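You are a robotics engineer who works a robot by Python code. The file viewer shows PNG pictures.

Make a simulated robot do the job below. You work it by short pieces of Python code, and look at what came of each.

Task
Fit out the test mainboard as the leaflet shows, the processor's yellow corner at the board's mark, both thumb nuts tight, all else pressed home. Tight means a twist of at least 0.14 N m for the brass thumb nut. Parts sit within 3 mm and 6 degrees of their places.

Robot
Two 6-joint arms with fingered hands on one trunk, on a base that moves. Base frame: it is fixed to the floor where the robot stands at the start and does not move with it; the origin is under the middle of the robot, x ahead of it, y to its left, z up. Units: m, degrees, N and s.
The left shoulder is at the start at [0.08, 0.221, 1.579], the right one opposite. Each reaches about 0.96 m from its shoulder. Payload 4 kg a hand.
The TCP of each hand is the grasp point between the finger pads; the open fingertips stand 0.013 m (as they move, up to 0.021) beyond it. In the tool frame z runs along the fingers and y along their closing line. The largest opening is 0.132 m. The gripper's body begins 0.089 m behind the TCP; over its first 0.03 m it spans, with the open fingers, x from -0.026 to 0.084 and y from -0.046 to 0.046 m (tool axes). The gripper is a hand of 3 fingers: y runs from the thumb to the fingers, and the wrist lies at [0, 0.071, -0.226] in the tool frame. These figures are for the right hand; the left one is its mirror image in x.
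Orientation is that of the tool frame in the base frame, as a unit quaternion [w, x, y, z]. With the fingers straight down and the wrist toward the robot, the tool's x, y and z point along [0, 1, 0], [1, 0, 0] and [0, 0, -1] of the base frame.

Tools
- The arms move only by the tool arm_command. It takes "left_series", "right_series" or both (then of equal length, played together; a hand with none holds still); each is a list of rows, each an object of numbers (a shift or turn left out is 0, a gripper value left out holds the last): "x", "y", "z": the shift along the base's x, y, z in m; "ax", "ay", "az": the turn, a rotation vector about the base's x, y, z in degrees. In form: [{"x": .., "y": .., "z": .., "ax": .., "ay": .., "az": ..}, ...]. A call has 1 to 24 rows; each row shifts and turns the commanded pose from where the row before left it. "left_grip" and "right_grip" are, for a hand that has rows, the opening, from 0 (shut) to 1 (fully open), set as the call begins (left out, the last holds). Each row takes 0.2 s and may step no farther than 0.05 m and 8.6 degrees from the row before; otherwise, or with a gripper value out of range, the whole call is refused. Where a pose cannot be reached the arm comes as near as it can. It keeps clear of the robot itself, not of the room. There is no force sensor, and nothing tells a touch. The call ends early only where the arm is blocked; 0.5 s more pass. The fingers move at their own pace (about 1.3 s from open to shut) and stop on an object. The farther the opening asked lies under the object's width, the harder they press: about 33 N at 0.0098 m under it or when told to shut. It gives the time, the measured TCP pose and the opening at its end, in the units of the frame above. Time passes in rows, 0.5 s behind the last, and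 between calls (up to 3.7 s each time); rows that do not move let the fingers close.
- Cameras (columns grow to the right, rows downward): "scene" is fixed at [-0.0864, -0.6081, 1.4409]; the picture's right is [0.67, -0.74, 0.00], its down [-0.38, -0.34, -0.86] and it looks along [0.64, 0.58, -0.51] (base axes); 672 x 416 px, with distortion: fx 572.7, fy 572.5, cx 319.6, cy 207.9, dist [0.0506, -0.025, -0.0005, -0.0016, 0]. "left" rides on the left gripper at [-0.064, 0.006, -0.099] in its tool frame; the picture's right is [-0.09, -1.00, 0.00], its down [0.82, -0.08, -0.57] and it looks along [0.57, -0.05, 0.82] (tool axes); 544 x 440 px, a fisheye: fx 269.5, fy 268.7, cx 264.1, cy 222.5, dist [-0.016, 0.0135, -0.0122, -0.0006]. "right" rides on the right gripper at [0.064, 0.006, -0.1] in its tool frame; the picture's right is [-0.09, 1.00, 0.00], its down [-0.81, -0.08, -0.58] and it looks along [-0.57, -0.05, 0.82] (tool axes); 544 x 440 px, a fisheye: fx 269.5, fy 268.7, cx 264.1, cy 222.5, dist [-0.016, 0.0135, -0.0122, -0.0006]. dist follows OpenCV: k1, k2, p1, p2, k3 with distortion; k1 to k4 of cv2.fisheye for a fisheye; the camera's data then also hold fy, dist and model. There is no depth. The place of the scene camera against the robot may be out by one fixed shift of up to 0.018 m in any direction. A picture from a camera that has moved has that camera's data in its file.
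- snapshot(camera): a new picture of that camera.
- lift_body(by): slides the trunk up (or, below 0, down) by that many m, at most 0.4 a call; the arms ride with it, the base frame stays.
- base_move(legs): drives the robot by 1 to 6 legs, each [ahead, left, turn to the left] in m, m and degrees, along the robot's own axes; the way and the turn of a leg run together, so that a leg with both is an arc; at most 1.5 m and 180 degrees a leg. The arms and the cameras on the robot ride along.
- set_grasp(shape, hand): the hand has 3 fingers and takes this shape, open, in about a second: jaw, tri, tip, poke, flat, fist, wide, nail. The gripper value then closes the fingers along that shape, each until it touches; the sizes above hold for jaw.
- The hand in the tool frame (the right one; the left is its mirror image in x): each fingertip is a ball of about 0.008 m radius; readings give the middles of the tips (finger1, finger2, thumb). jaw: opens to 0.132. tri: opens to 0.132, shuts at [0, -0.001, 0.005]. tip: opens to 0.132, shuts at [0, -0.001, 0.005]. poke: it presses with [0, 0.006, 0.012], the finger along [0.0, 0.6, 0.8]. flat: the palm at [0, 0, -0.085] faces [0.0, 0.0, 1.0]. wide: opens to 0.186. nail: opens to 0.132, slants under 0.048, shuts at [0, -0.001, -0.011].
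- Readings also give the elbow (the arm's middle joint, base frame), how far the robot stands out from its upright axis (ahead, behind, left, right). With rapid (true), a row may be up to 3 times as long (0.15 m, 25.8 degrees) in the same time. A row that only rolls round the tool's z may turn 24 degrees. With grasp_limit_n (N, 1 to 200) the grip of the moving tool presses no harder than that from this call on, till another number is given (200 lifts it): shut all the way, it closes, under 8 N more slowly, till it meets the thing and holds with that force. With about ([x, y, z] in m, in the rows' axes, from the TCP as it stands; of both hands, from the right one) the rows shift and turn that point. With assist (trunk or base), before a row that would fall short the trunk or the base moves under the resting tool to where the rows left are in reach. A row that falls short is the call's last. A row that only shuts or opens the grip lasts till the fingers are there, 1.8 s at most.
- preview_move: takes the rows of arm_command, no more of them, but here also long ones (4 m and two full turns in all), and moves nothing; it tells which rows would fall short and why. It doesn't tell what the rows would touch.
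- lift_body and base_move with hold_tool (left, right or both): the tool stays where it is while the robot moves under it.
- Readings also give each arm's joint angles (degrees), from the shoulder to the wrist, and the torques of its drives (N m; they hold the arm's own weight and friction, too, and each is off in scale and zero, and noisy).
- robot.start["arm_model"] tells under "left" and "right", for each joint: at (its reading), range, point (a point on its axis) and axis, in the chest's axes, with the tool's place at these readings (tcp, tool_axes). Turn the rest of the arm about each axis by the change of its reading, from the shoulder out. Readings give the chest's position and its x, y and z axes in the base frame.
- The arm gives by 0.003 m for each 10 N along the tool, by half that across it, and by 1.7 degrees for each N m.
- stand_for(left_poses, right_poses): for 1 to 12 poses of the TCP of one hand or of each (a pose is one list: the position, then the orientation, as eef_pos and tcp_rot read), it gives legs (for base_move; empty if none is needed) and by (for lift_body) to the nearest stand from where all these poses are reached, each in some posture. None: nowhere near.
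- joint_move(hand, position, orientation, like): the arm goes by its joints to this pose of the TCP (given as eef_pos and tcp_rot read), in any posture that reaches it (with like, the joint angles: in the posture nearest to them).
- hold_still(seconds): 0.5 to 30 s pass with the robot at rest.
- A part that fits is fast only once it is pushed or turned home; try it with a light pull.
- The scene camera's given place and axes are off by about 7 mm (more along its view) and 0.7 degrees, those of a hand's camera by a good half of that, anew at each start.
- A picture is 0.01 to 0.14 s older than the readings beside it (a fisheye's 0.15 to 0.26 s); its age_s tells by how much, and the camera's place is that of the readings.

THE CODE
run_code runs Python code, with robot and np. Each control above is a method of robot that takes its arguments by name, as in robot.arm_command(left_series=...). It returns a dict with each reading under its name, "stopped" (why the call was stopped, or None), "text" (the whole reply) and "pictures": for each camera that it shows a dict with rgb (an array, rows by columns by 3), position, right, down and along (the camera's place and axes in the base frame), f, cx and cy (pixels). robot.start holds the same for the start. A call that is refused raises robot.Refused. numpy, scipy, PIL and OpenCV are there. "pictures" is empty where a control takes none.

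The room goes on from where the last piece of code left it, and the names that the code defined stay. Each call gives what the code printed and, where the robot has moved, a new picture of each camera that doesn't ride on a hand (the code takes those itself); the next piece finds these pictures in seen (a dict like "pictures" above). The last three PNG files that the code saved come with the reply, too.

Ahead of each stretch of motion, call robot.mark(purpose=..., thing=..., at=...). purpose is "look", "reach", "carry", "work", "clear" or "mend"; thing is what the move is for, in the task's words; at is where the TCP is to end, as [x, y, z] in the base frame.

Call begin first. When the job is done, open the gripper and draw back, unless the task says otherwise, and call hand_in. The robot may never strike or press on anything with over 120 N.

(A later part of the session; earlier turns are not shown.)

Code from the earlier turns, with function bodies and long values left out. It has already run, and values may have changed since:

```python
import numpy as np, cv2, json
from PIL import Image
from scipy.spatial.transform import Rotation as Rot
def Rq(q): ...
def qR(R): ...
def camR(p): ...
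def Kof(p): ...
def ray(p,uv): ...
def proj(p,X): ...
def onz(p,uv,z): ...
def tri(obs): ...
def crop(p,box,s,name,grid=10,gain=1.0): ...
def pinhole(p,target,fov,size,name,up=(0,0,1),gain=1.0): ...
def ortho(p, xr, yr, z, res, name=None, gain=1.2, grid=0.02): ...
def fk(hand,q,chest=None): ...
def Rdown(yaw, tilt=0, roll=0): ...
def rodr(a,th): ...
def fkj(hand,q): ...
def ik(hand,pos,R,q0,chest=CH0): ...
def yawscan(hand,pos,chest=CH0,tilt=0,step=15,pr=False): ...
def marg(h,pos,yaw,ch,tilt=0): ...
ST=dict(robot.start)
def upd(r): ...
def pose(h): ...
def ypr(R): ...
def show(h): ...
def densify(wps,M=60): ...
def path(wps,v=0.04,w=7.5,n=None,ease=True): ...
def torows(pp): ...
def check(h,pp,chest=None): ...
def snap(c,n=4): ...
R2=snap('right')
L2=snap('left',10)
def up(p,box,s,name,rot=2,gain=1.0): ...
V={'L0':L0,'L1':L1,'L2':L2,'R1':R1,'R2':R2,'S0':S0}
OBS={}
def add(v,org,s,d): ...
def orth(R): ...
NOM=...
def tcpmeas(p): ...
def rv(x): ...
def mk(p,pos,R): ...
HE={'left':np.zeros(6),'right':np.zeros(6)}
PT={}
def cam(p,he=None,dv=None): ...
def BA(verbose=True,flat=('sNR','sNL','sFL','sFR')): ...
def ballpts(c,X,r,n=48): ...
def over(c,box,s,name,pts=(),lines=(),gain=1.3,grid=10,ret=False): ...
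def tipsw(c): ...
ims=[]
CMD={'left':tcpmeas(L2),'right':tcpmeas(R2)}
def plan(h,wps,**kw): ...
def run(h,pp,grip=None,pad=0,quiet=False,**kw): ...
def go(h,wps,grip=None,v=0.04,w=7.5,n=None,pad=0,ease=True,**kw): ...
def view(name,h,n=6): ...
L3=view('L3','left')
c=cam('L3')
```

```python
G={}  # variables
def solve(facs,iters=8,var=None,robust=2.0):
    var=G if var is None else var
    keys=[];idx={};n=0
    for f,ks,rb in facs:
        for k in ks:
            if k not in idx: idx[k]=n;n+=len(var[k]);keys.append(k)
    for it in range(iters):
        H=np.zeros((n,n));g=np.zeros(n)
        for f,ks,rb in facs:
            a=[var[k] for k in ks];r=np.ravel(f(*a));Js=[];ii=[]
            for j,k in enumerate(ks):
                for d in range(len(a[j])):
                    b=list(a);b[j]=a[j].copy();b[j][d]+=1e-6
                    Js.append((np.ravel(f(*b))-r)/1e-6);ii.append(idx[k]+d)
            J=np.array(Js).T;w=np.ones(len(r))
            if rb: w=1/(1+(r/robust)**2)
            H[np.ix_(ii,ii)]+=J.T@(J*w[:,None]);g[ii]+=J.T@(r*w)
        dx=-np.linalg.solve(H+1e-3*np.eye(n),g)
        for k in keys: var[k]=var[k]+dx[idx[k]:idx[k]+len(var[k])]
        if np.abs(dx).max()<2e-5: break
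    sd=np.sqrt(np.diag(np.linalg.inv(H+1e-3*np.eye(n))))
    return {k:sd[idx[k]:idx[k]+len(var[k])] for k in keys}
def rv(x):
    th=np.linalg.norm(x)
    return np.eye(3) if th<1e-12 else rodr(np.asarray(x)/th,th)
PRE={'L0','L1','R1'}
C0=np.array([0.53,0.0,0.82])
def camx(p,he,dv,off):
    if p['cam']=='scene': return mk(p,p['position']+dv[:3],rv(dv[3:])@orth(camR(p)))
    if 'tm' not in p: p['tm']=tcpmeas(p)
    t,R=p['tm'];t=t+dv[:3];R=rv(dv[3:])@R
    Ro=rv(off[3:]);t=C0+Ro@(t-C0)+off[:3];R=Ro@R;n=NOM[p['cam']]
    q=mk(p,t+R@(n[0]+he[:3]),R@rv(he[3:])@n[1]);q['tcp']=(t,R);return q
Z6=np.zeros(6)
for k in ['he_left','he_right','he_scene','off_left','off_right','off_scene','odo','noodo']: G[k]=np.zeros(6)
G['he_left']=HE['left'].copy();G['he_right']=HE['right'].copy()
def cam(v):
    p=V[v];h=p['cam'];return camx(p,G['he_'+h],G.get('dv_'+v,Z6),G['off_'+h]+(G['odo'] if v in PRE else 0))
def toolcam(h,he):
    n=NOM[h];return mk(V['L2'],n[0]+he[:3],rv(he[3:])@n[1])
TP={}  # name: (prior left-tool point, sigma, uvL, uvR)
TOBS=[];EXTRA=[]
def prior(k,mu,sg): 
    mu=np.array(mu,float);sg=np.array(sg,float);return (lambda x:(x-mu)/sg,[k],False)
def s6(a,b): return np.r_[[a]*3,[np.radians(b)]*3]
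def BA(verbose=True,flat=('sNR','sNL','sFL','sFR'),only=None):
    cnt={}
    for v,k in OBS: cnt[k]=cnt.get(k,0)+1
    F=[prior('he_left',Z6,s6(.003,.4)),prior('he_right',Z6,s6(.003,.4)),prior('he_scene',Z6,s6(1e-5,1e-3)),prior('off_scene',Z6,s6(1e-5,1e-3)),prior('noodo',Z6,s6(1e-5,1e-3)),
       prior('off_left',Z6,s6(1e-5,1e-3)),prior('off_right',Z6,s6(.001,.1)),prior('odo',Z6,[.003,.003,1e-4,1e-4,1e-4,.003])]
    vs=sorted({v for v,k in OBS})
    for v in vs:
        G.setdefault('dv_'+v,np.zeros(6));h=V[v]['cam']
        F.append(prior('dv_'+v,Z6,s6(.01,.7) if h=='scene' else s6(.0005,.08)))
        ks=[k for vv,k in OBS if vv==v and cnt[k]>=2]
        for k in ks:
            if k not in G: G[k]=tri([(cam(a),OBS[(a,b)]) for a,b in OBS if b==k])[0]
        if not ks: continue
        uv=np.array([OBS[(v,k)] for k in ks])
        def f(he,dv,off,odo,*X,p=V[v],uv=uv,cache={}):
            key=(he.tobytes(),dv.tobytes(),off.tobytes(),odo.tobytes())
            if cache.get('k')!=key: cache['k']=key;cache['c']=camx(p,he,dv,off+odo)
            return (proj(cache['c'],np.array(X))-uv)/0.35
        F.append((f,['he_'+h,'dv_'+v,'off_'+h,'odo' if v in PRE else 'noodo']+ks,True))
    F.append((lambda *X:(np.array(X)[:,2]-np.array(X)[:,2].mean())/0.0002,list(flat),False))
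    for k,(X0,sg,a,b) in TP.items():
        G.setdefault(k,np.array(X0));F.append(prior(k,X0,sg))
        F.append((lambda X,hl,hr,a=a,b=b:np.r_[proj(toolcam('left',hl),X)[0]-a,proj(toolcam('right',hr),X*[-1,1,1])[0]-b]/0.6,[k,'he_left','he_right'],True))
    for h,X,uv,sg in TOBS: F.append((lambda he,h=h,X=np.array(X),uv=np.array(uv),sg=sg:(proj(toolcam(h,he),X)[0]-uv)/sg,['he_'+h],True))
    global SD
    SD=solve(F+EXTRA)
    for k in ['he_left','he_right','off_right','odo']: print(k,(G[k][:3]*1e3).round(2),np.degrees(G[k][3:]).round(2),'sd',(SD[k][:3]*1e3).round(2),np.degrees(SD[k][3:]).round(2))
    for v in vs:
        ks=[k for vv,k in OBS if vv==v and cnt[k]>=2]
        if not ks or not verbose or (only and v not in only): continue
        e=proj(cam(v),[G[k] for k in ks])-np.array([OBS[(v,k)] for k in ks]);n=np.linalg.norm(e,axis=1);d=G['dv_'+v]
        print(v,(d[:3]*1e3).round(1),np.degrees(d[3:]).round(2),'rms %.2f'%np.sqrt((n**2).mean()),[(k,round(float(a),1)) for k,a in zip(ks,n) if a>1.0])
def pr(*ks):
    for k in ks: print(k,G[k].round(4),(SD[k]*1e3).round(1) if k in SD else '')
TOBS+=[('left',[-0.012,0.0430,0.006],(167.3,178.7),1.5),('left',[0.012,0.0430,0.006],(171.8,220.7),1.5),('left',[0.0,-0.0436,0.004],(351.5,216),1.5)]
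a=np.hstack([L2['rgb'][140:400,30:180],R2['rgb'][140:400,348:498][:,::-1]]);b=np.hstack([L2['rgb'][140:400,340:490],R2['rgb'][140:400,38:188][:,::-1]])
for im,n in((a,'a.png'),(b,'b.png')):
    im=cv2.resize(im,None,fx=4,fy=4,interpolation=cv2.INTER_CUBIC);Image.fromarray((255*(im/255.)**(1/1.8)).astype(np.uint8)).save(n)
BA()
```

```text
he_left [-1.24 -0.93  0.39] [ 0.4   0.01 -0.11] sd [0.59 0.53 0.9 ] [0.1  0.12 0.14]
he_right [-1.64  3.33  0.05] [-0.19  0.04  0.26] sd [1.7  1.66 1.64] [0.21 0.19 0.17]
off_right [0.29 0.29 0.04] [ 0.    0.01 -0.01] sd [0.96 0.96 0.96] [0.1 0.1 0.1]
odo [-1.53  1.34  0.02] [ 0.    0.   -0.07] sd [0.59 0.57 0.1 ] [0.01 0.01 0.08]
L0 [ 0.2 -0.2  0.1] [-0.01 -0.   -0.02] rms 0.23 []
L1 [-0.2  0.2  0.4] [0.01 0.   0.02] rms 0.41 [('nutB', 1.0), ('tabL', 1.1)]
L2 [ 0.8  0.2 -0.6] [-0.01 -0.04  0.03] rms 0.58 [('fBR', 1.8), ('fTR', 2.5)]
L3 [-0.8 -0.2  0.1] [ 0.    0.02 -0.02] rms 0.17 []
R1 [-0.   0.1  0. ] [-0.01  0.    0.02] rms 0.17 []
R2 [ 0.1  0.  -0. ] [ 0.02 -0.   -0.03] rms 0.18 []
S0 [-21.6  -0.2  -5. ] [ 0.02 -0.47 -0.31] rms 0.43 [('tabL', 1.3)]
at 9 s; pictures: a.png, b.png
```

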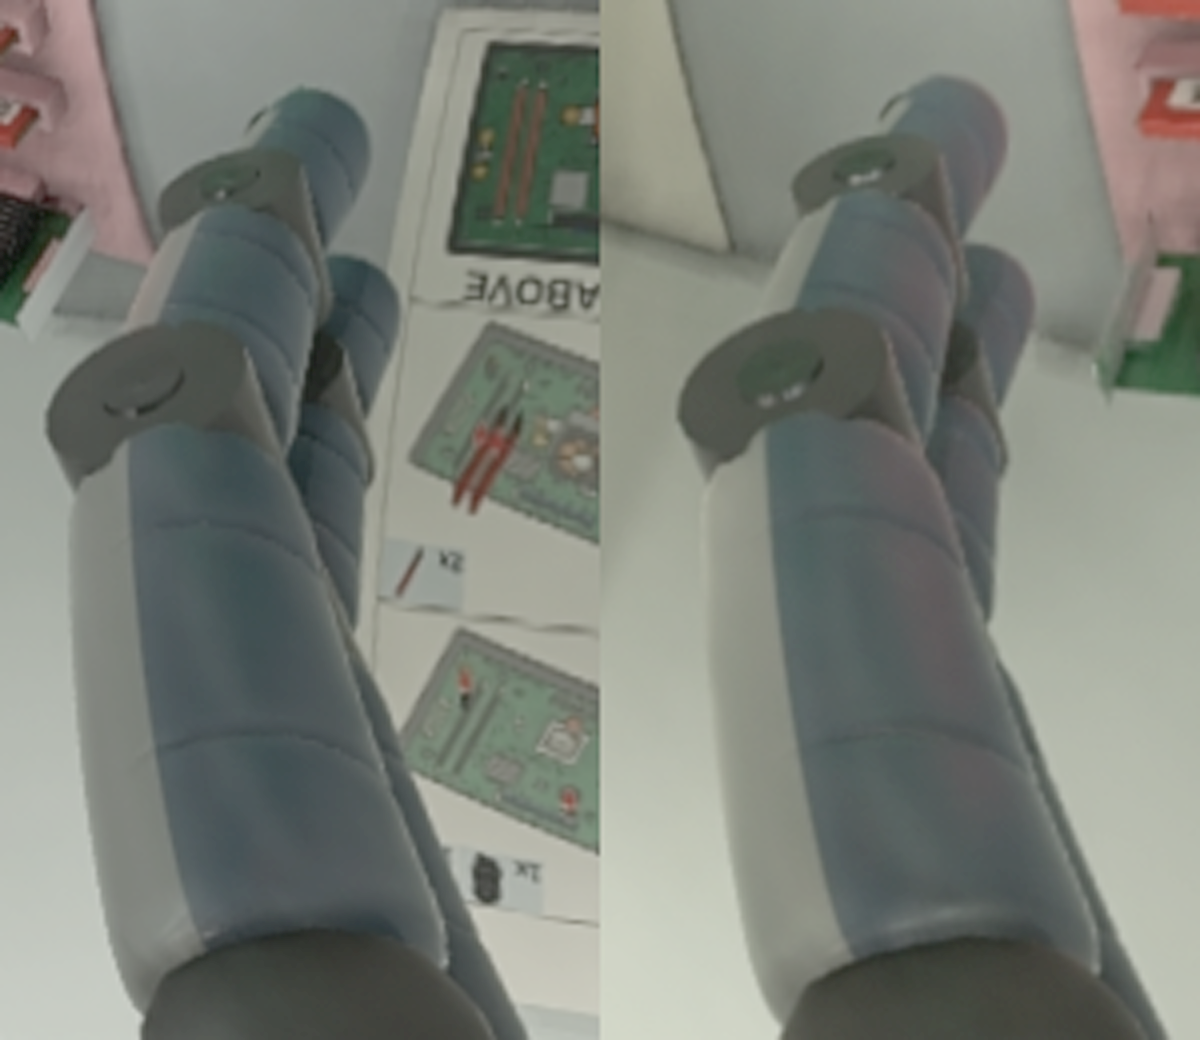

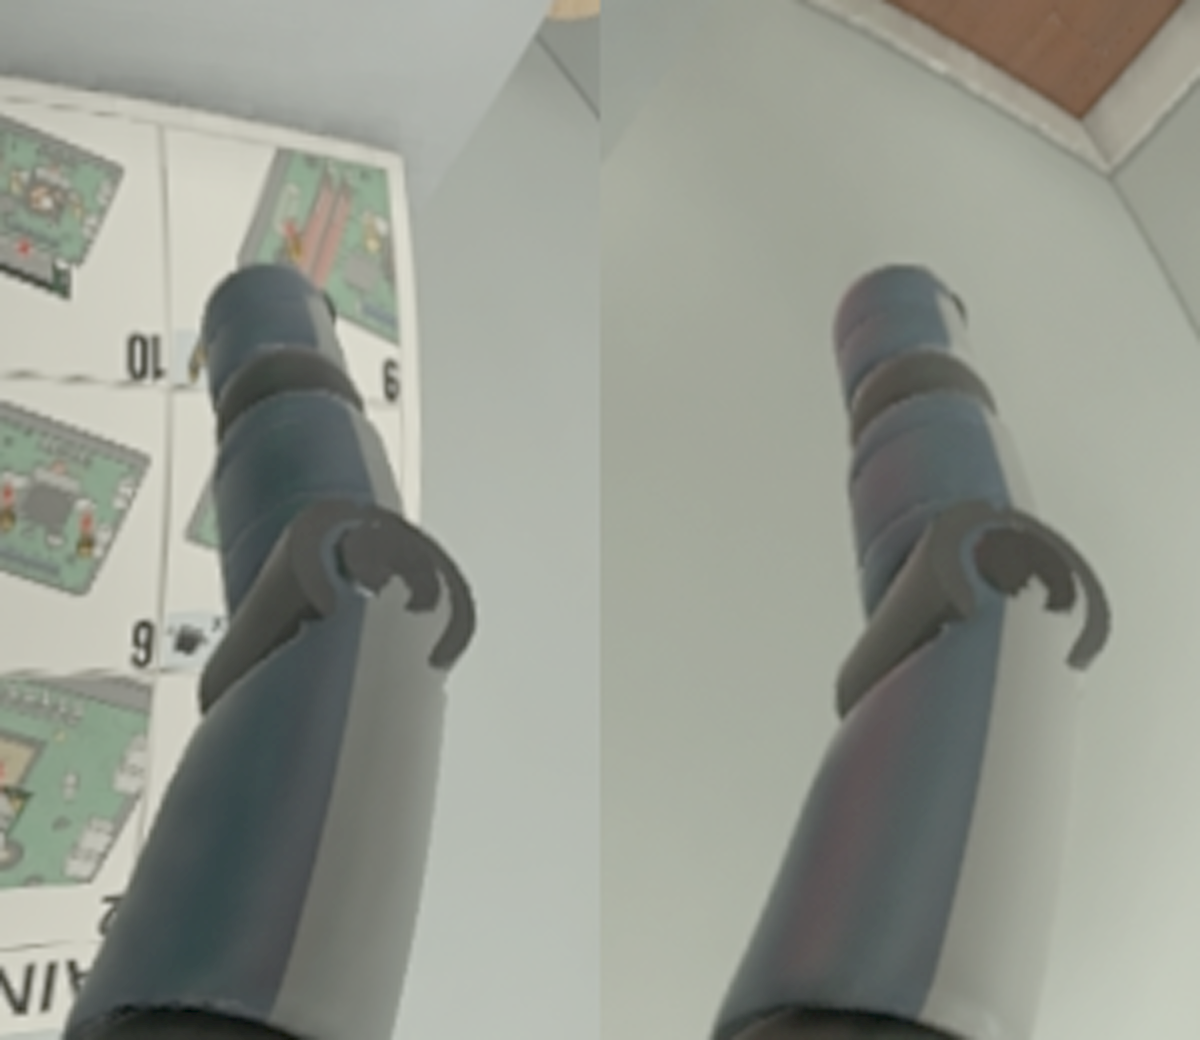

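```python
def addtp(name,x0,xr,a,b,dist):
    uvL=np.array([x0+(a[0]+.5)/4-.5,140+(a[1]+.5)/4-.5]);uvR=np.array([xr-((b[0]-600+.5)/4-.5),140+(b[1]+.5)/4-.5])
    c=toolcam('left',G['he_left']);X=c['position']+ray(c,uvL)[0]*dist;TP[name]=(X,0.006,uvL,uvR);print(name,X.round(3))
addtp('t1',30,497,(229,179),(865,165),.118);addtp('t2',30,497,(258,115),(892,101),.135);addtp('t3',30,497,(145,383),(781,368),.095);addtp('t4',30,497,(127,441),(764,426),.09)
addtp('t5',30,497,(207,951),(852,956),.055);addtp('t6',30,497,(155,750),(800,745),.07)
addtp('t7',340,187,(396,575),(1031,575),.105);addtp('t8',340,187,(440,667),(1077,668),.105);addtp('t9',340,187,(330,305),(960,305),.15);addtp('t10',340,187,(274,1013),(922,1017),.07)
for k in [('L2','fBR'),('L2','fTR')]: OBS.pop(k)
BA()
pr('cpuFL','cpuFR','cpuNR','cpuY','lidFL','lidFR','lidNL','lidNR','mFL','mFR','mNL','mNR','pedFL','pedNL','post','cell','sFL','sNR','sock','studL','studR','fBL','fBR','fTL','fTR','tabL','tabR','gFL','gFR','gNL','gNR','skFL','skFR','skNL','skNR','bFR','bNL','tNL','t1','t3','t7')
```

```text
t1 [-0.019  0.073 -0.014]
t2 [-0.018  0.08   0.003]
t3 [-0.016  0.065 -0.044]
t4 [-0.016  0.062 -0.05 ]
t5 [-0.02   0.034 -0.087]
t6 [-0.014  0.046 -0.074]
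t7 [-0.007 -0.064 -0.046]
t8 [-0.004 -0.067 -0.055]
t9 [-0.005 -0.085  0.004]
t10 [-0.009 -0.034 -0.084]
he_left [-1.13 -0.79  0.38] [ 0.47 -0.01 -0.08] sd [0.54 0.46 0.79] [0.08 0.11 0.1 ]
he_right [0.1  2.87 0.47] [-0.42 -0.04  0.29] sd [0.55 0.47 0.81] [0.12 0.16 0.11]
off_right [ 1.15  0.06 -0.29] [-0.01  0.04 -0.01] sd [0.68 0.87 0.71] [0.09 0.09 0.09]
odo [-1.31  1.32  0.02] [ 0.    0.   -0.06] sd [0.54 0.54 0.1 ] [0.01 0.01 0.08]
L0 [ 0.2 -0.2  0.1] [-0.   -0.01 -0.01] rms 0.23 []
L1 [-0.3  0.1  0.5] [0.   0.01 0.01] rms 0.40 [('nutB', 1.0), ('skFL', 1.1)]
L2 [ 0.7  0.2 -0.7] [-0.02 -0.05  0.01] rms 0.32 []
L3 [-0.8 -0.2  0.3] [-0.01  0.02 -0.02] rms 0.17 []
R1 [ 0.1  0.  -0.1] [-0.03  0.03 -0.  ] rms 0.17 []
R2 [ 0.2 -0.   0.1] [ 0.01 -0.01 -0.03] rms 0.18 []
S0 [-20.9  -0.1  -7.3] [ 0.11 -0.49 -0.3 ] rms 0.42 [('tNL', 1.0), ('tabL', 1.2)]
cpuFL [0.6409 0.3359 0.8208] [0.8 0.6 1.3]
cpuFR [0.6365 0.3011 0.8109] [0.7 0.5 1.2]
cpuNR [0.6011 0.3046 0.8088] [0.7 0.5 1.2]
cpuY [0.6046 0.3398 0.8192] [0.7 0.6 1.2]
lidFL [0.6378 0.3318 0.8218] [0.9 0.6 1.4]
lidFR [0.6346 0.3036 0.8136] [0.8 0.5 1.3]
lidNL [0.6065 0.3346 0.8215] [0.7 0.6 1.3]
lidNR [0.6043 0.3067 0.8124] [0.7 0.5 1.2]
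mFL [0.649  0.3654 0.8066] [0.8 0.7 1.4]
mFR [0.6374 0.2572 0.8064] [0.7 0.5 1.1]
mNL [0.6026 0.3702 0.8059] [0.7 0.7 1.3]
mNR [0.5912 0.2623 0.8054] [0.6 0.5 1.1]
pedFL [0.6363 0.3512 0.8154] [0.9 0.7 1.6]
pedNL [0.6127 0.3534 0.8151] [0.8 0.7 1.6]
post [0.6163 0.2821 0.816 ] [0.7 0.5 1.1]
cell [0.6243 0.2789 0.8165] [0.7 0.5 1.2]
sFL [0.6406 0.1501 0.8198] [0.7 0.5 1. ]
sNR [ 0.4367 -0.0627  0.8197] [0.9 0.8 1. ]
sock [0.5065 0.0716 0.8214] [0.9 0.7 1.2]
studL [0.5105 0.1238 0.8413] [1.  0.6 1.3]
studR [0.5013 0.0199 0.8416] [0.9 0.7 1. ]
fBL [0.5354 0.0913 0.825 ] [0.8 0.6 1.1]
fBR [0.5319 0.0461 0.8242] [1.  0.7 1.2]
fTL [0.5546 0.0904 0.873 ] [0.8 0.6 1. ]
fTR [0.5508 0.0444 0.8745] [1.  0.7 1.1]
tabL [0.5618 0.0747 0.8856] [0.8 0.6 1. ]
tabR [0.5596 0.0597 0.8871] [0.8 0.6 1. ]
gFL [0.5273 0.088  0.8211] [0.8 0.6 1.1]
gFR [0.5231 0.0515 0.8234] [0.8 0.6 1.1]
gNL [0.4897 0.0922 0.8214] [0.9 0.7 1.2]
gNR [0.4862 0.0557 0.8229] [1.  0.7 1.3]
skFL [0.5313 0.0924 0.8238] [0.8 0.7 1.4]
skFR [0.5264 0.0483 0.8259] [0.9 0.8 1.4]
skNL [0.4863 0.0969 0.8217] [0.9 0.7 1.2]
skNR [0.4817 0.0521 0.8226] [0.9 0.7 1.2]
bFR [ 0.737  -0.3847  0.8051] [1.9 1.3 1.7]
bNL [ 0.5831 -0.1304  0.8049] [1.  0.8 1.1]
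tNL [0.427  0.4775 0.8033] [0.8 1.3 1.4]
t1 [-0.0189  0.0723 -0.015 ] [2.3 3.2 4.1]
t3 [-0.0165  0.0639 -0.0444] [2.8 3.3 3.2]
t7 [-0.0063 -0.0644 -0.0455] [3.  3.7 2.8]
at 9 s; pictures: none, as the robot has not moved
```

```python
def onplane(c,uv,n,d):
    r=ray(c,uv);n=np.array(n,float);t=(d-c['position']@n)/(r@n);return c['position']+r*t[:,None]
tc=toolcam('left',G['he_left'])
crop(L3,(30,150,200,420),4,'a.png',gain=1.6);crop(L3,(320,180,490,420),4,'b.png',gain=1.6)
for x in(-0.019,-0.021): print(onplane(tc,[(129,183),(71,234),(86.9,184.4),(65.9,235.4)],[1,0,0],x).round(4))
```

```text
[[-0.019   0.053  -0.0127]
 [-0.019   0.0594 -0.0463]
 [-0.019   0.0724 -0.0149]
 [-0.019   0.061  -0.0472]]
[[-0.021   0.0509 -0.0165]
 [-0.021   0.0571 -0.0485]
 [-0.021   0.0695 -0.0186]
 [-0.021   0.0586 -0.0494]]
at 9 s; pictures: a.png, b.png
```

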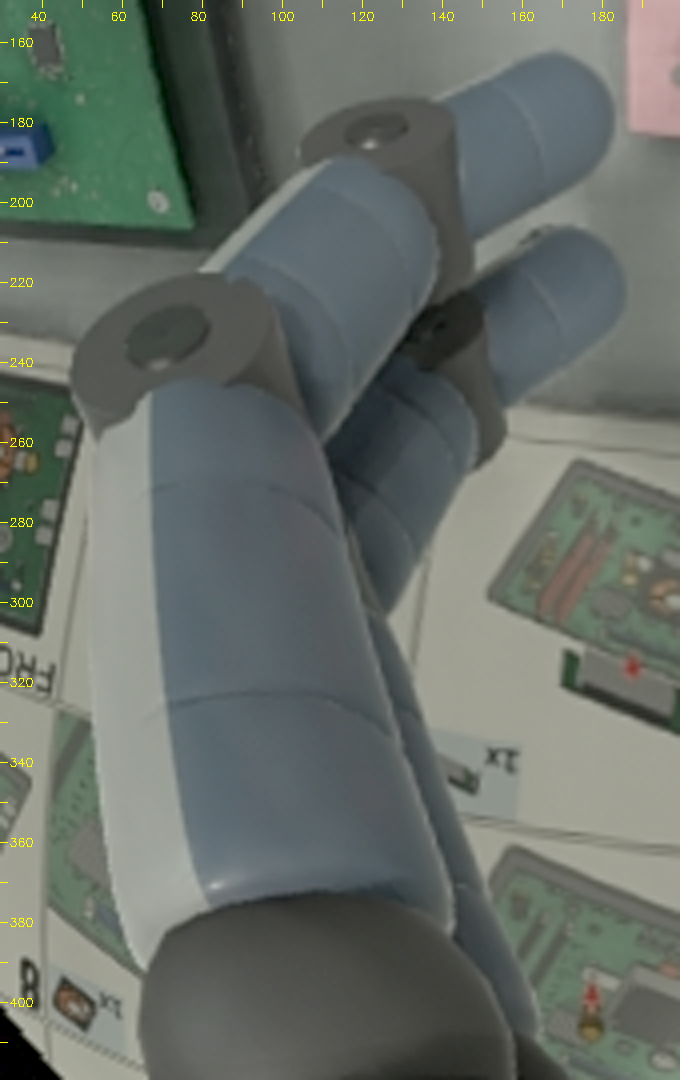

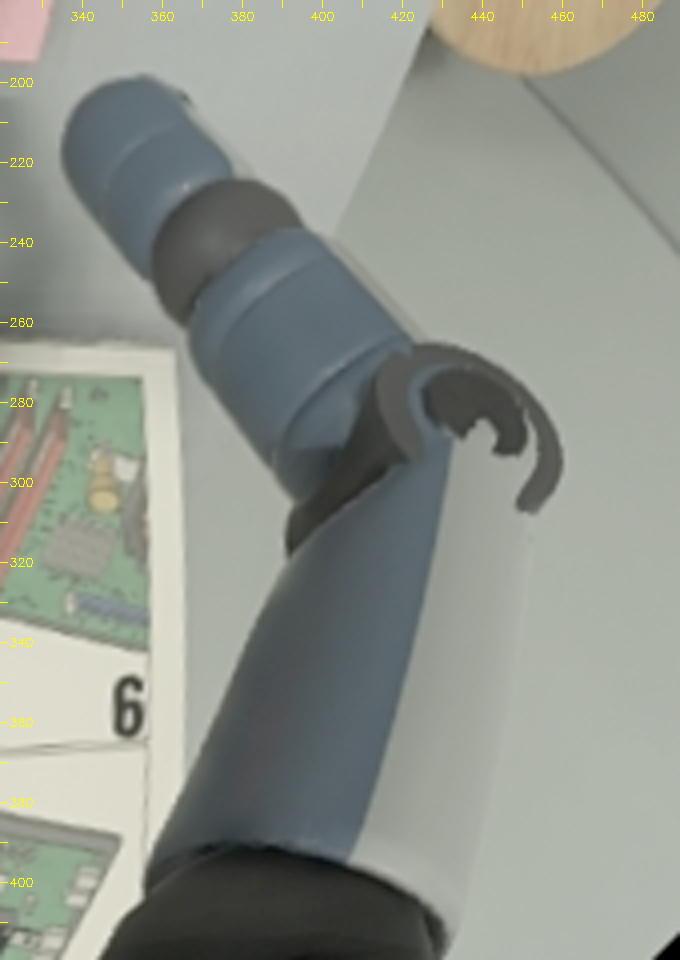

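```python
print(Rdown(-5.7,0,16)[:,2],Rdown(-5.7,0,-16)[:,2])
Rg=Rdown(-5.7,0,16) if Rdown(-5.7,0,16)[1,2]>0 else Rdown(-5.7,0,-16)
cpu=np.array([0.6208,0.3203,0.8150])
pre=cpu-Rg[:,2]*0.04
robot.mark(purpose='reach',thing='processor',at=list(cpu))
go('left',[(pre,Rg)],grip=0.056)
L4=view('L4','left');crop(L4,(0,0,544,440),2,'a.png',grid=20);crop(L4,(190,80,340,260),7,'b.png')
```

```text
[ 0.02737623  0.27427449 -0.9612617 ] [-0.02737623 -0.27427449 -0.9612617 ]
left t12.4 at [0.6201 0.3093 0.8541] err mm [ 0.4 -0.   0.6] deg [-0.04  0.14  0.07] w 0.0557 q [2.6, 16.8, 0.0, 52.0, -18.3, -107.5, -1.7] tau [1.51, 13.32, 0.74, 5.83, -0.4, -0.53, -0.07] stopped None
at 12 s; pictures: scene, a.png, b.png
```

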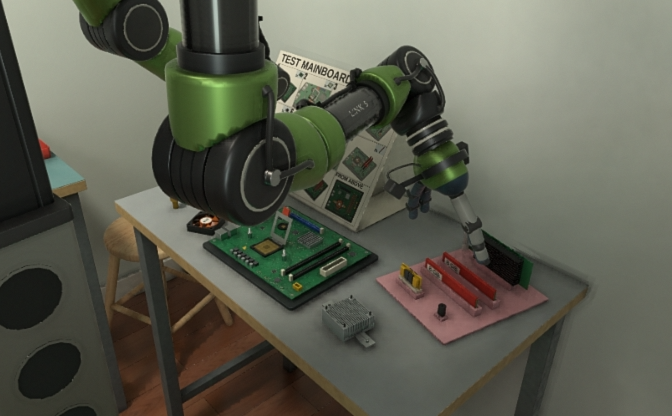

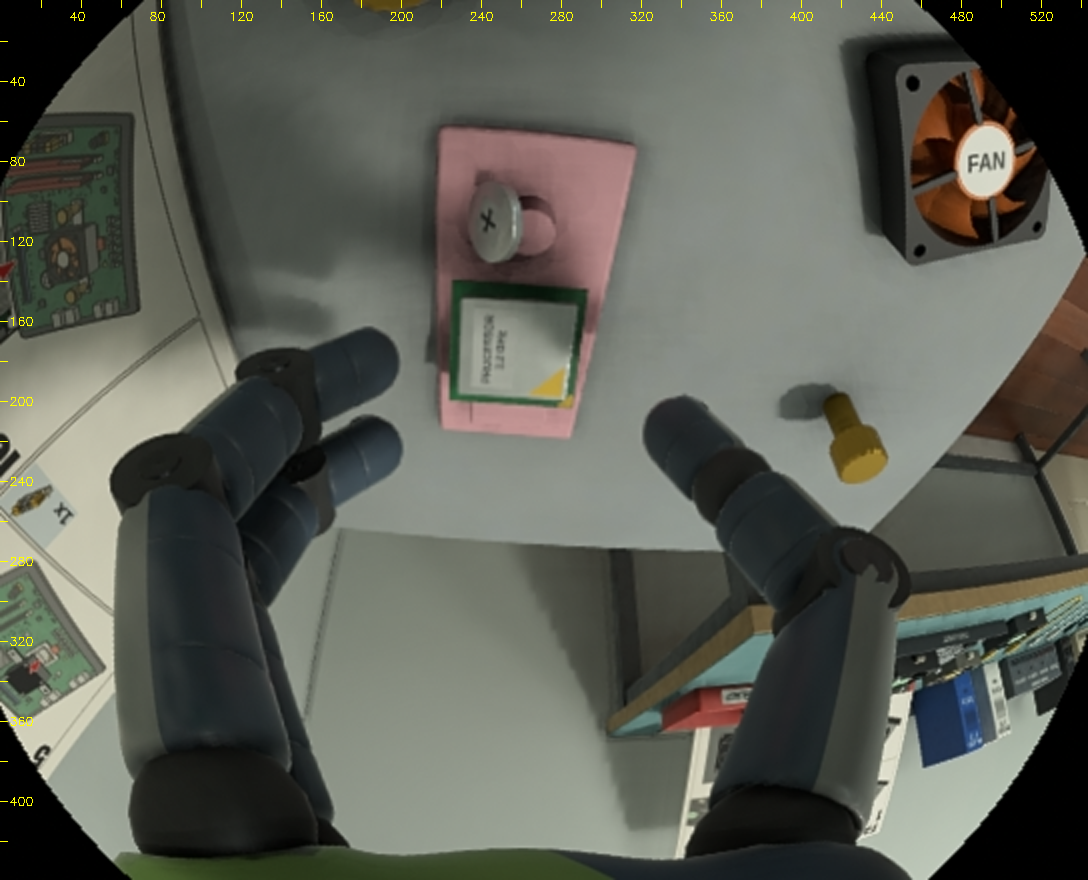

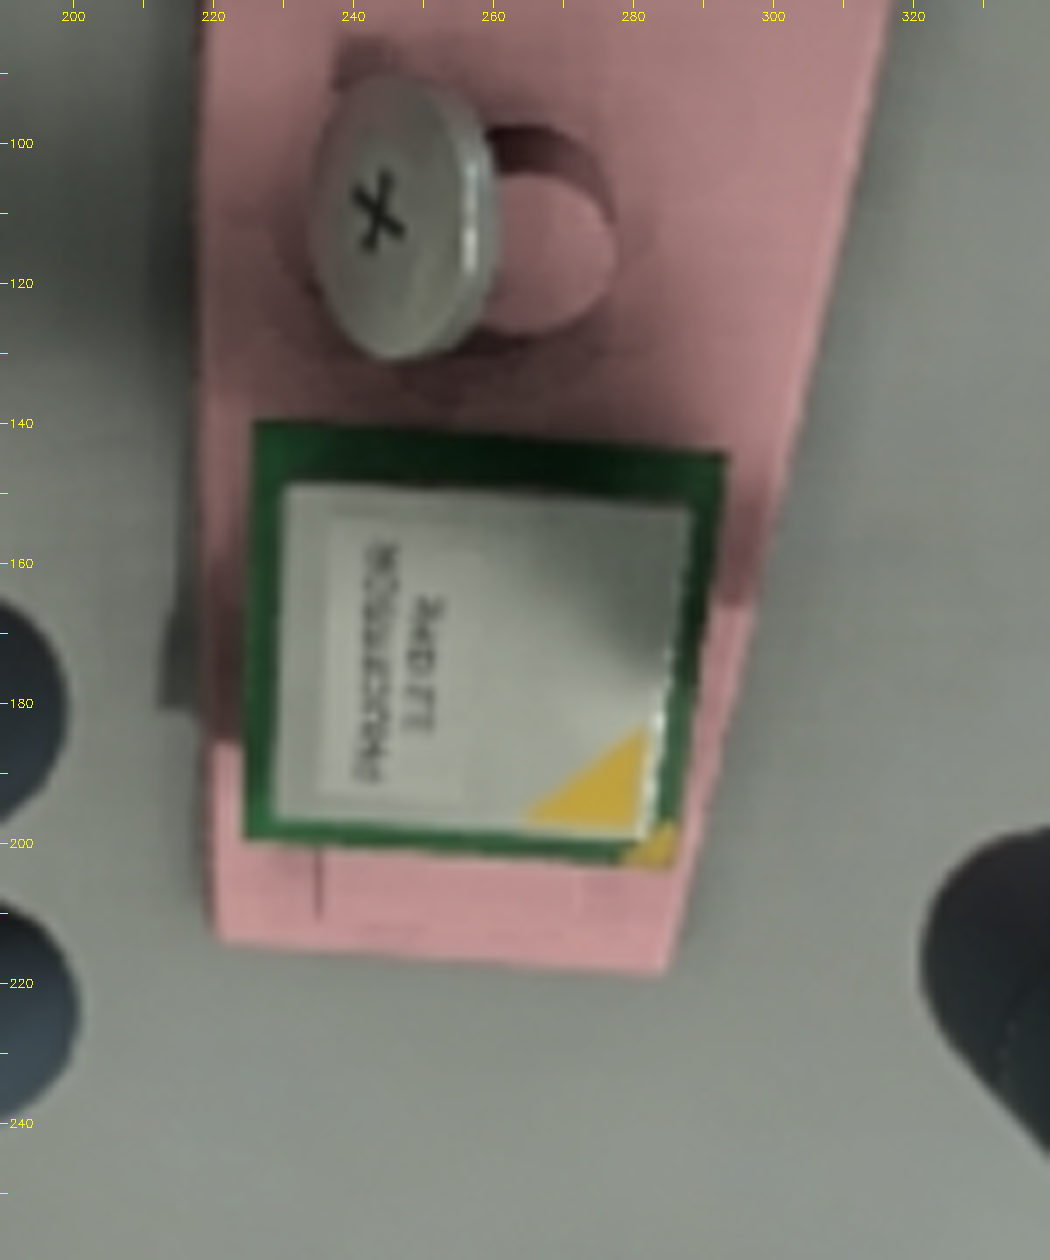

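```python
add('L4',(190,80),7,dict(cpuFR=(254,420),cpuNR=(729,453),cpuY=(672,869),cpuFL=(243,838),lidFR=(285,484),lidNR=(694,510),lidNL=(645,840),lidFL=(273,817),mFL=(217,940),mNL=(666,974),post=(529,254),pedFL=(320,921),plus=(378,211)))
add('L4',(0,0),2,dict(mFR=(440,127),mNR=(636,146),fan=(985,160),nutB=(860,464)))
add('L0',(370,0),4,dict(plus=(198,789)))
add('L2',(350,60),11,dict(plus=(350,514)))
BA()
pr('cpuFL','cpuFR','cpuNR','cpuY','lidFL','lidFR','lidNL','lidNR','mFL','mFR','mNL','mNR','pedFL','pedNL','post','cell','plus','sock','nutA','nutB','fan')
c=cam('L4');print(c['tcp'][0],CMD['left'][0]);print(ST['left_fingertips'])
over(c,(130,130,390,260),5,'b.png',pts=[ballpts(c,X,.008) for X in tipsw(c)],gain=1.4);
crop(L4,(200,50,330,160),9,'a.png',gain=1.5)
```

```text
he_left [-0.22 -0.96  1.44] [ 0.47 -0.05 -0.07] sd [0.4  0.39 0.64] [0.08 0.1  0.09]
he_right [-0.78  2.6   1.55] [-0.45 -0.02  0.26] sd [0.43 0.43 0.66] [0.11 0.16 0.11]
off_right [ 1.32  0.38 -0.37] [-0.01  0.05 -0.01] sd [0.68 0.84 0.7 ] [0.09 0.09 0.09]
odo [-0.91  0.91  0.02] [ 0.    0.   -0.07] sd [0.52 0.48 0.1 ] [0.01 0.01 0.07]
L0 [ 0.5 -0.5  0. ] [-0.02 -0.04  0.01] rms 0.22 []
L1 [-0.5  0.3  0.5] [0.02 0.01 0.03] rms 0.42 [('skFL', 1.1)]
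L2 [ 0.9  0.  -0.8] [-0.02 -0.06  0.01] rms 0.37 [('lidFR', 1.0)]
L3 [-0.4 -0.3  0.4] [-0.01  0.   -0.01] rms 0.24 []
L4 [-0.7  0.3 -0.1] [-0.02  0.03 -0.05] rms 0.29 []
R1 [ 0.   0.2 -0.2] [-0.02  0.03  0.01] rms 0.17 []
R2 [ 0.3 -0.1  0.1] [ 0.01 -0.02 -0.05] rms 0.18 []
S0 [-19.1  -0.4  -8. ] [ 0.11 -0.47 -0.28] rms 0.46 [('tNL', 1.0), ('cpuFR', 1.1), ('tabL', 1.2)]
cpuFL [0.6424 0.336  0.8193] [0.5 0.5 0.9]
cpuFR [0.6391 0.3009 0.8076] [0.4 0.4 0.9]
cpuNR [0.6022 0.3044 0.8075] [0.4 0.4 0.9]
cpuY [0.6055 0.3396 0.8191] [0.4 0.5 0.9]
lidFL [0.6392 0.3318 0.8207] [0.4 0.5 0.9]
lidFR [0.6363 0.3037 0.8122] [0.4 0.4 0.9]
lidNL [0.6079 0.3346 0.8204] [0.4 0.5 0.9]
lidNR [0.6051 0.3065 0.8119] [0.4 0.4 0.9]
mFL [0.6503 0.3654 0.8054] [0.5 0.6 1. ]
mFR [0.6386 0.2572 0.8055] [0.4 0.4 0.9]
mNL [0.6038 0.3701 0.8054] [0.4 0.6 1. ]
mNR [0.5925 0.2623 0.8045] [0.4 0.4 0.9]
pedFL [0.6373 0.351  0.8153] [0.5 0.5 0.9]
pedNL [0.614  0.3534 0.814 ] [0.6 0.6 1.5]
post [0.6176 0.2821 0.8152] [0.4 0.4 0.9]
cell [0.6256 0.2789 0.8154] [0.5 0.4 1. ]
plus [0.6277 0.2788 0.8149] [0.4 0.6 1.3]
sock [0.5078 0.0715 0.8204] [0.8 0.6 1.1]
nutA [0.64   0.2156 0.8299] [0.5 0.5 1. ]
nutB [0.501  0.3532 0.8304] [0.5 0.6 0.9]
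fan [0.4973 0.2421 0.8151] [0.5 0.4 0.8]
[0.61923656 0.30909144 0.85435187] [0.61970495 0.30932902 0.85345047]
[[-0.012, 0.0362, 0.0048], [0.0116, 0.0359, 0.0063], [0.0002, -0.0376, 0.0041]]
at 12 s; pictures: b.png, a.png
```

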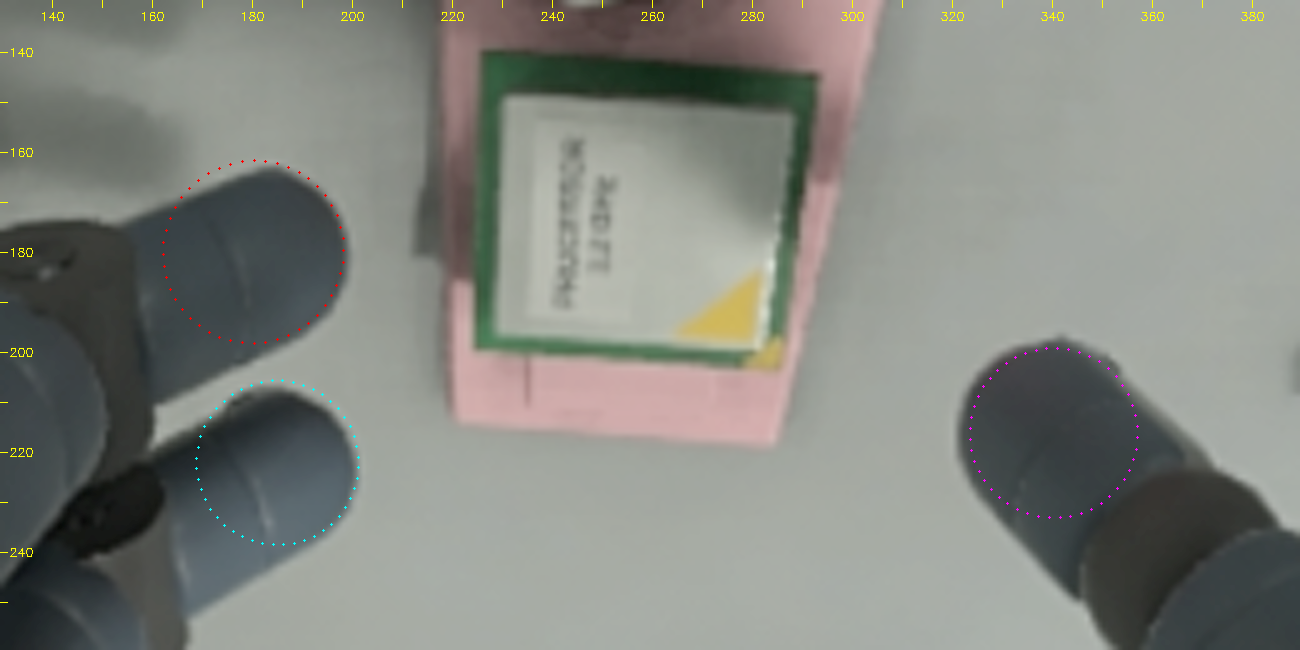

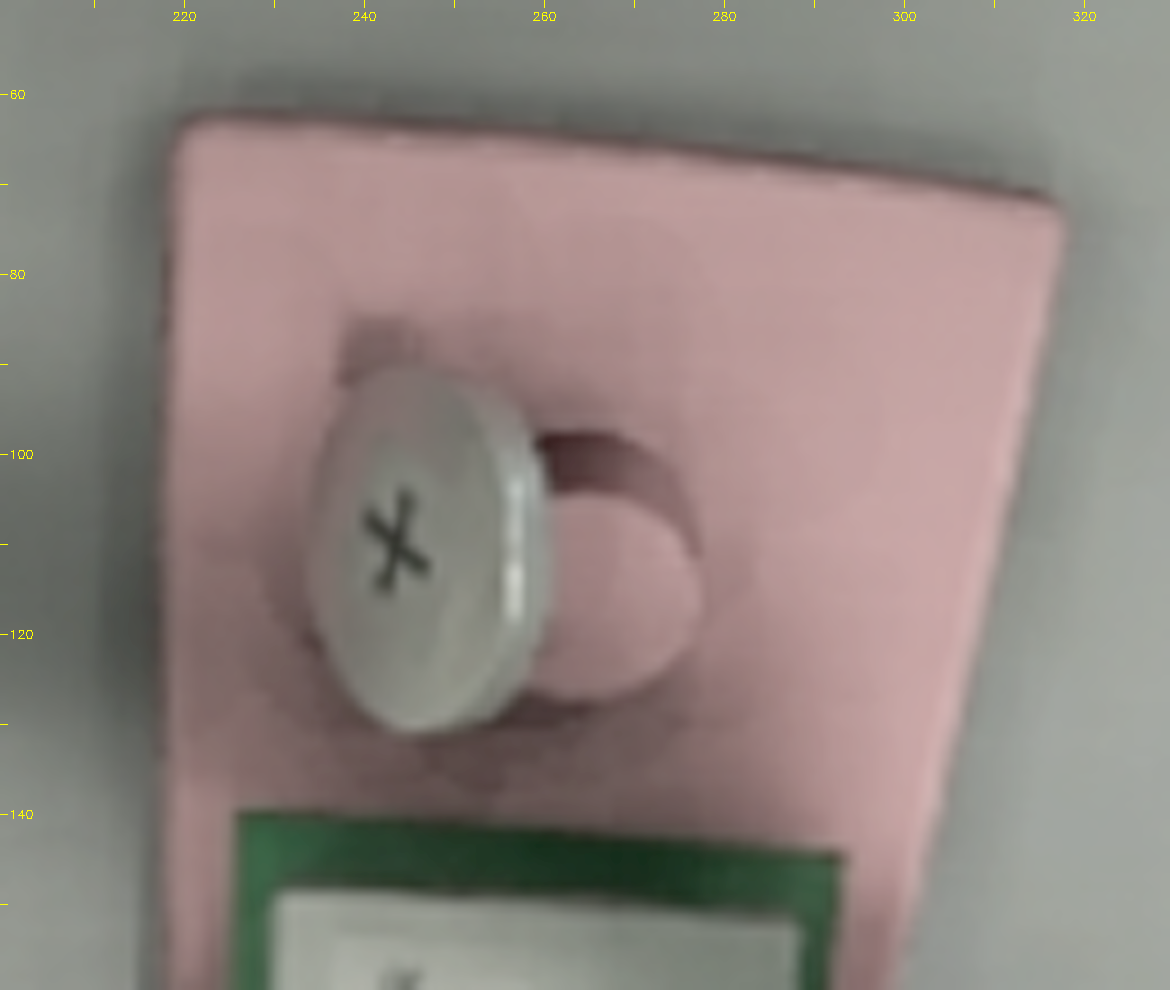

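```python
def resync(h,v,k=0.7):
    t,R=cam(v)['tcp'];p0,R0_=CMD[h];d=t-p0;a=Rot.from_matrix(R@R0_.T).as_rotvec()
    CMD[h]=(p0+k*d,rv(k*a)@R0_);print('resync',(d*1e3).round(2),np.degrees(a).round(2))
resync('left','L4')
Rg=Rdown(-5.6,0,16)@Rot.from_euler('x',-1.5,degrees=True).as_matrix()
print('finger/thumb z',(Rg@[0,.027,.006])[2],(Rg@[0,-.027,.004])[2])
top=np.array([0.6224,0.3223,0.8151]);tg=top-0.0065*Rg[:,2]
go('left',[(tg,Rg)],v=0.012)
L5=view('L5','left');c=cam('L5')
over(c,(140,130,380,290),5,'a.png',pts=[ballpts(c,X,.008) for X in tipsw(c)]+[[G[k] for k in('cpuFL','cpuFR','cpuNR','cpuY','lidFL','lidFR','lidNL','lidNR')]],gain=1.4);
```

```text
resync [-0.47 -0.24  0.9 ] [-0.1   0.14  0.  ]
finger/thumb z -0.005086195534806277 -0.004523127420825398
left t13.6 at [0.6225 0.3209 0.8196] err mm [ 0.4  0.4 -1.7] deg [-0.05  0.06  0.09] w 0.0557 q [4.1, 21.1, 0.0, 39.1, -18.5, -97.3, -0.1] tau [1.46, 13.66, 0.2, 4.94, -0.31, -0.34, -0.14] stopped None
at 14 s; pictures: scene, a.png
```

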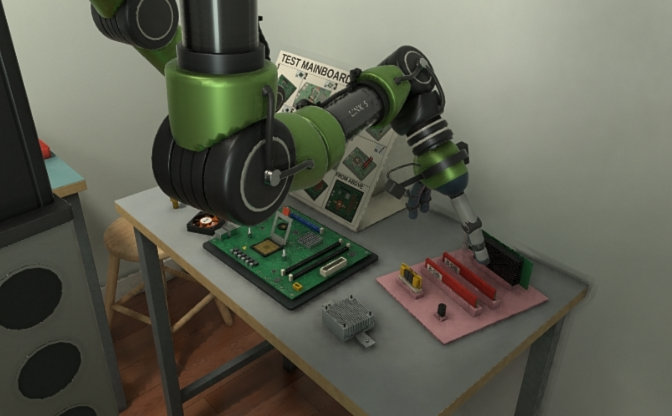

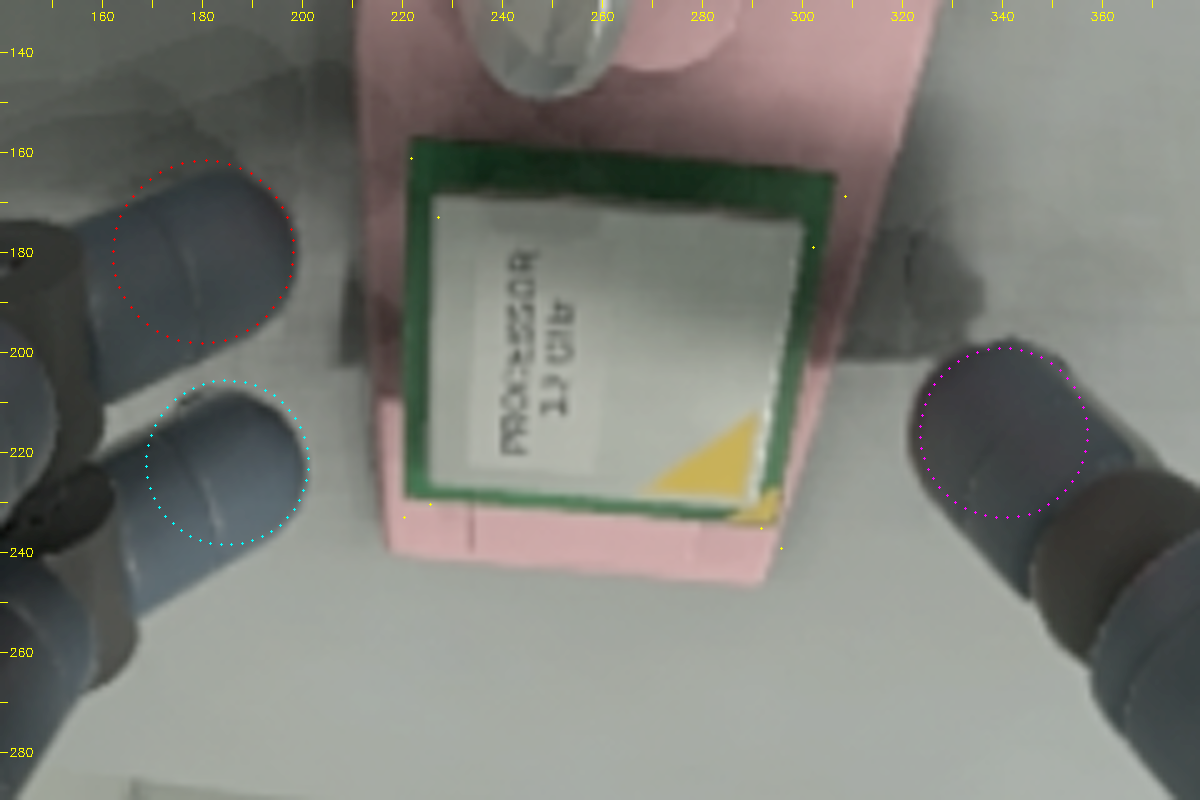

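```python
L5b=view('L5b','left');print(L5['position'],L5b['position'],L5['age_s'],L5b['age_s'])
c=cam('L5b');print(c['tcp'][0],CMD['left'][0])
over(c,(140,130,380,290),5,'a.png',pts=[ballpts(c,X,.008) for X in tipsw(c)]+[[G[k] for k in('cpuFL','cpuFR','cpuNR','cpuY','lidFL','lidFR','lidNL','lidNR')]],gain=1.4);
g=lambda p:cv2.cvtColor(p['rgb'][150:250,210:320],cv2.COLOR_RGB2GRAY).astype(np.float32)
print(cv2.phaseCorrelate(g(L5),g(L5b)))
```

```text
[0.6176 0.2314 0.8985] [0.6176 0.2314 0.8985] 0.232 0.232
[0.62244262 0.32066101 0.81995481] [0.62205589 0.32053412 0.82134606]
((0.009454605576500796, -0.025938553261497077), 1.0000924801429112)
at 14 s; pictures: a.png
```

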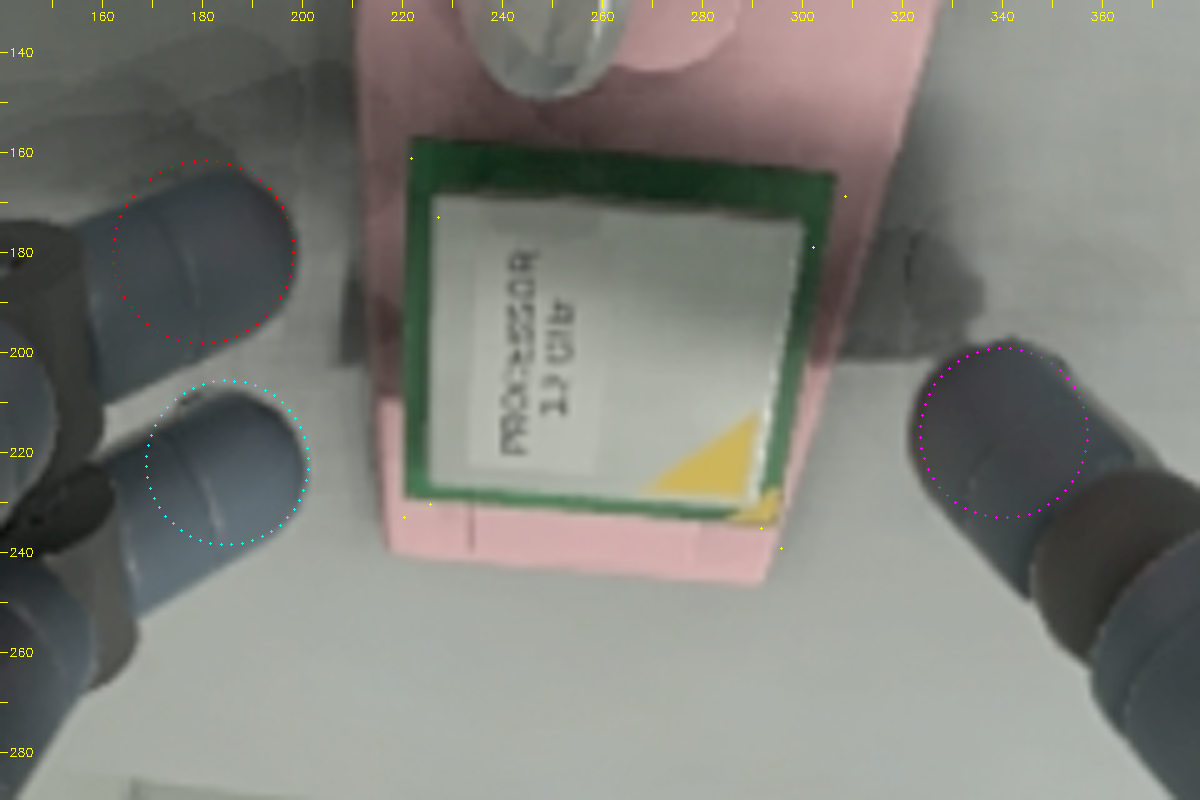

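```python
r=upd(robot.hold_still(seconds=0.5));show('left')
L5c=view('L5c','left');print(L5['position'],L5c['position'],L5c['age_s'])
c=cam('L5c');print(c['tcp'][0],CMD['left'][0])
over(c,(140,130,380,290),5,'a.png',pts=[ballpts(c,X,.008) for X in tipsw(c)]+[[G[k] for k in('cpuFL','cpuFR','cpuNR','cpuY','lidFL','lidFR','lidNL','lidNR')]],gain=1.4);
print(cv2.phaseCorrelate(g(L5),g(L5c)))
```

```text
left t=14.1 [0.6224 0.3208 0.8195] (np.float64(-6.01), array([ 0.0529,  0.2693, -0.9616])) w 0.0557 q [4.1, 21.0, 0.0, 39.2, -18.5, -97.2, -0.1] tau [0.84, 14.54, 0.37, 4.67, -0.38, -0.52, -0.1] stopped None
[0.6176 0.2314 0.8985] [0.6175 0.2313 0.8985] 0.208
[0.62241966 0.3205233  0.81986671] [0.62205589 0.32053412 0.82134606]
((0.1673858442305658, 3.317396407963315), 0.7133689632415772)
at 14 s; pictures: scene, a.png
```

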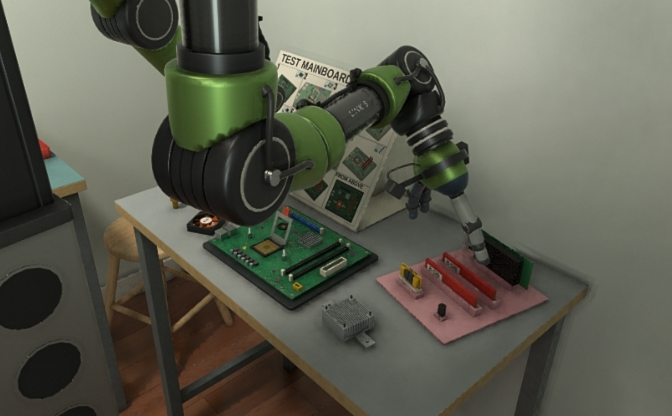

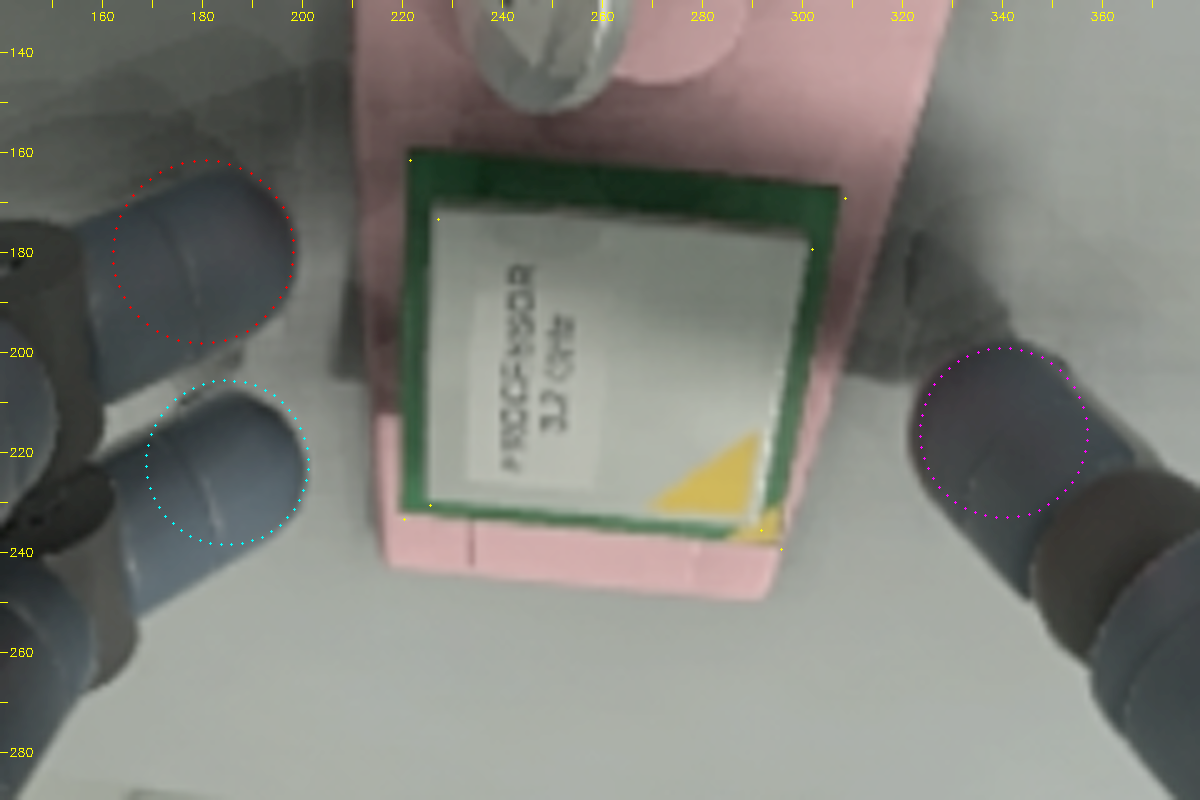

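```python
for k in('L5','L5b'): V.pop(k)
def grip(h,w,lim=None,rows=1):
    kw={} if lim is None else dict(grasp_limit_n=lim)
    r=upd(robot.arm_command(**{h+'_series':[dict(x=0.)]*rows,h+'_grip':float(np.clip(w/0.132,0,1))},**kw))
    print(h,'t%.1f'%ST['time'],'w',ST[h+'_width'],'tips',ST[h+'_fingertips'],'at',ST[h+'_eef_pos'],'stopped',r['stopped']);return r
r=grip('left',0,lim=10,rows=2);print(r['text'][:400])
L6=view('L6','left');c=cam('L6')
over(c,(140,130,380,290),5,'a.png',pts=[ballpts(c,X,.008) for X in tipsw(c)]+[[G[k] for k in('cpuFL','cpuFR','cpuNR','cpuY','lidFL','lidFR','lidNL','lidNR')]],gain=1.4);
```

```text
left t15.9 w 0.0329 tips [[-0.0124, 0.0241, 0.0052], [0.0119, 0.0241, 0.0049], [-0.0003, -0.023, 0.0029]] at [0.6233, 0.3192, 0.8216] stopped None
time: 15.9
left_eef_pos: [0.6233, 0.3192, 0.8216]
left_tcp_rot: [-0.084, 0.735, 0.664, 0.112]
left_width: 0.0329
left_shape: jaw
left_fingertips: [[-0.0124, 0.0241, 0.0052], [0.0119, 0.0241, 0.0049], [-0.0003, -0.023, 0.0029]]
left_joint angles: [4.0, 20.9, 0.0, 39.6, -18.5, -97.5, -0.1]
left_joint torques: [1.59, 12.53, 0.29, 2.96, -0.3, -0.39, -0.18]
left_elbow: [0.4013, 0.234, 1.2419]
right_eef
at 16 s; pictures: scene, a.png
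```

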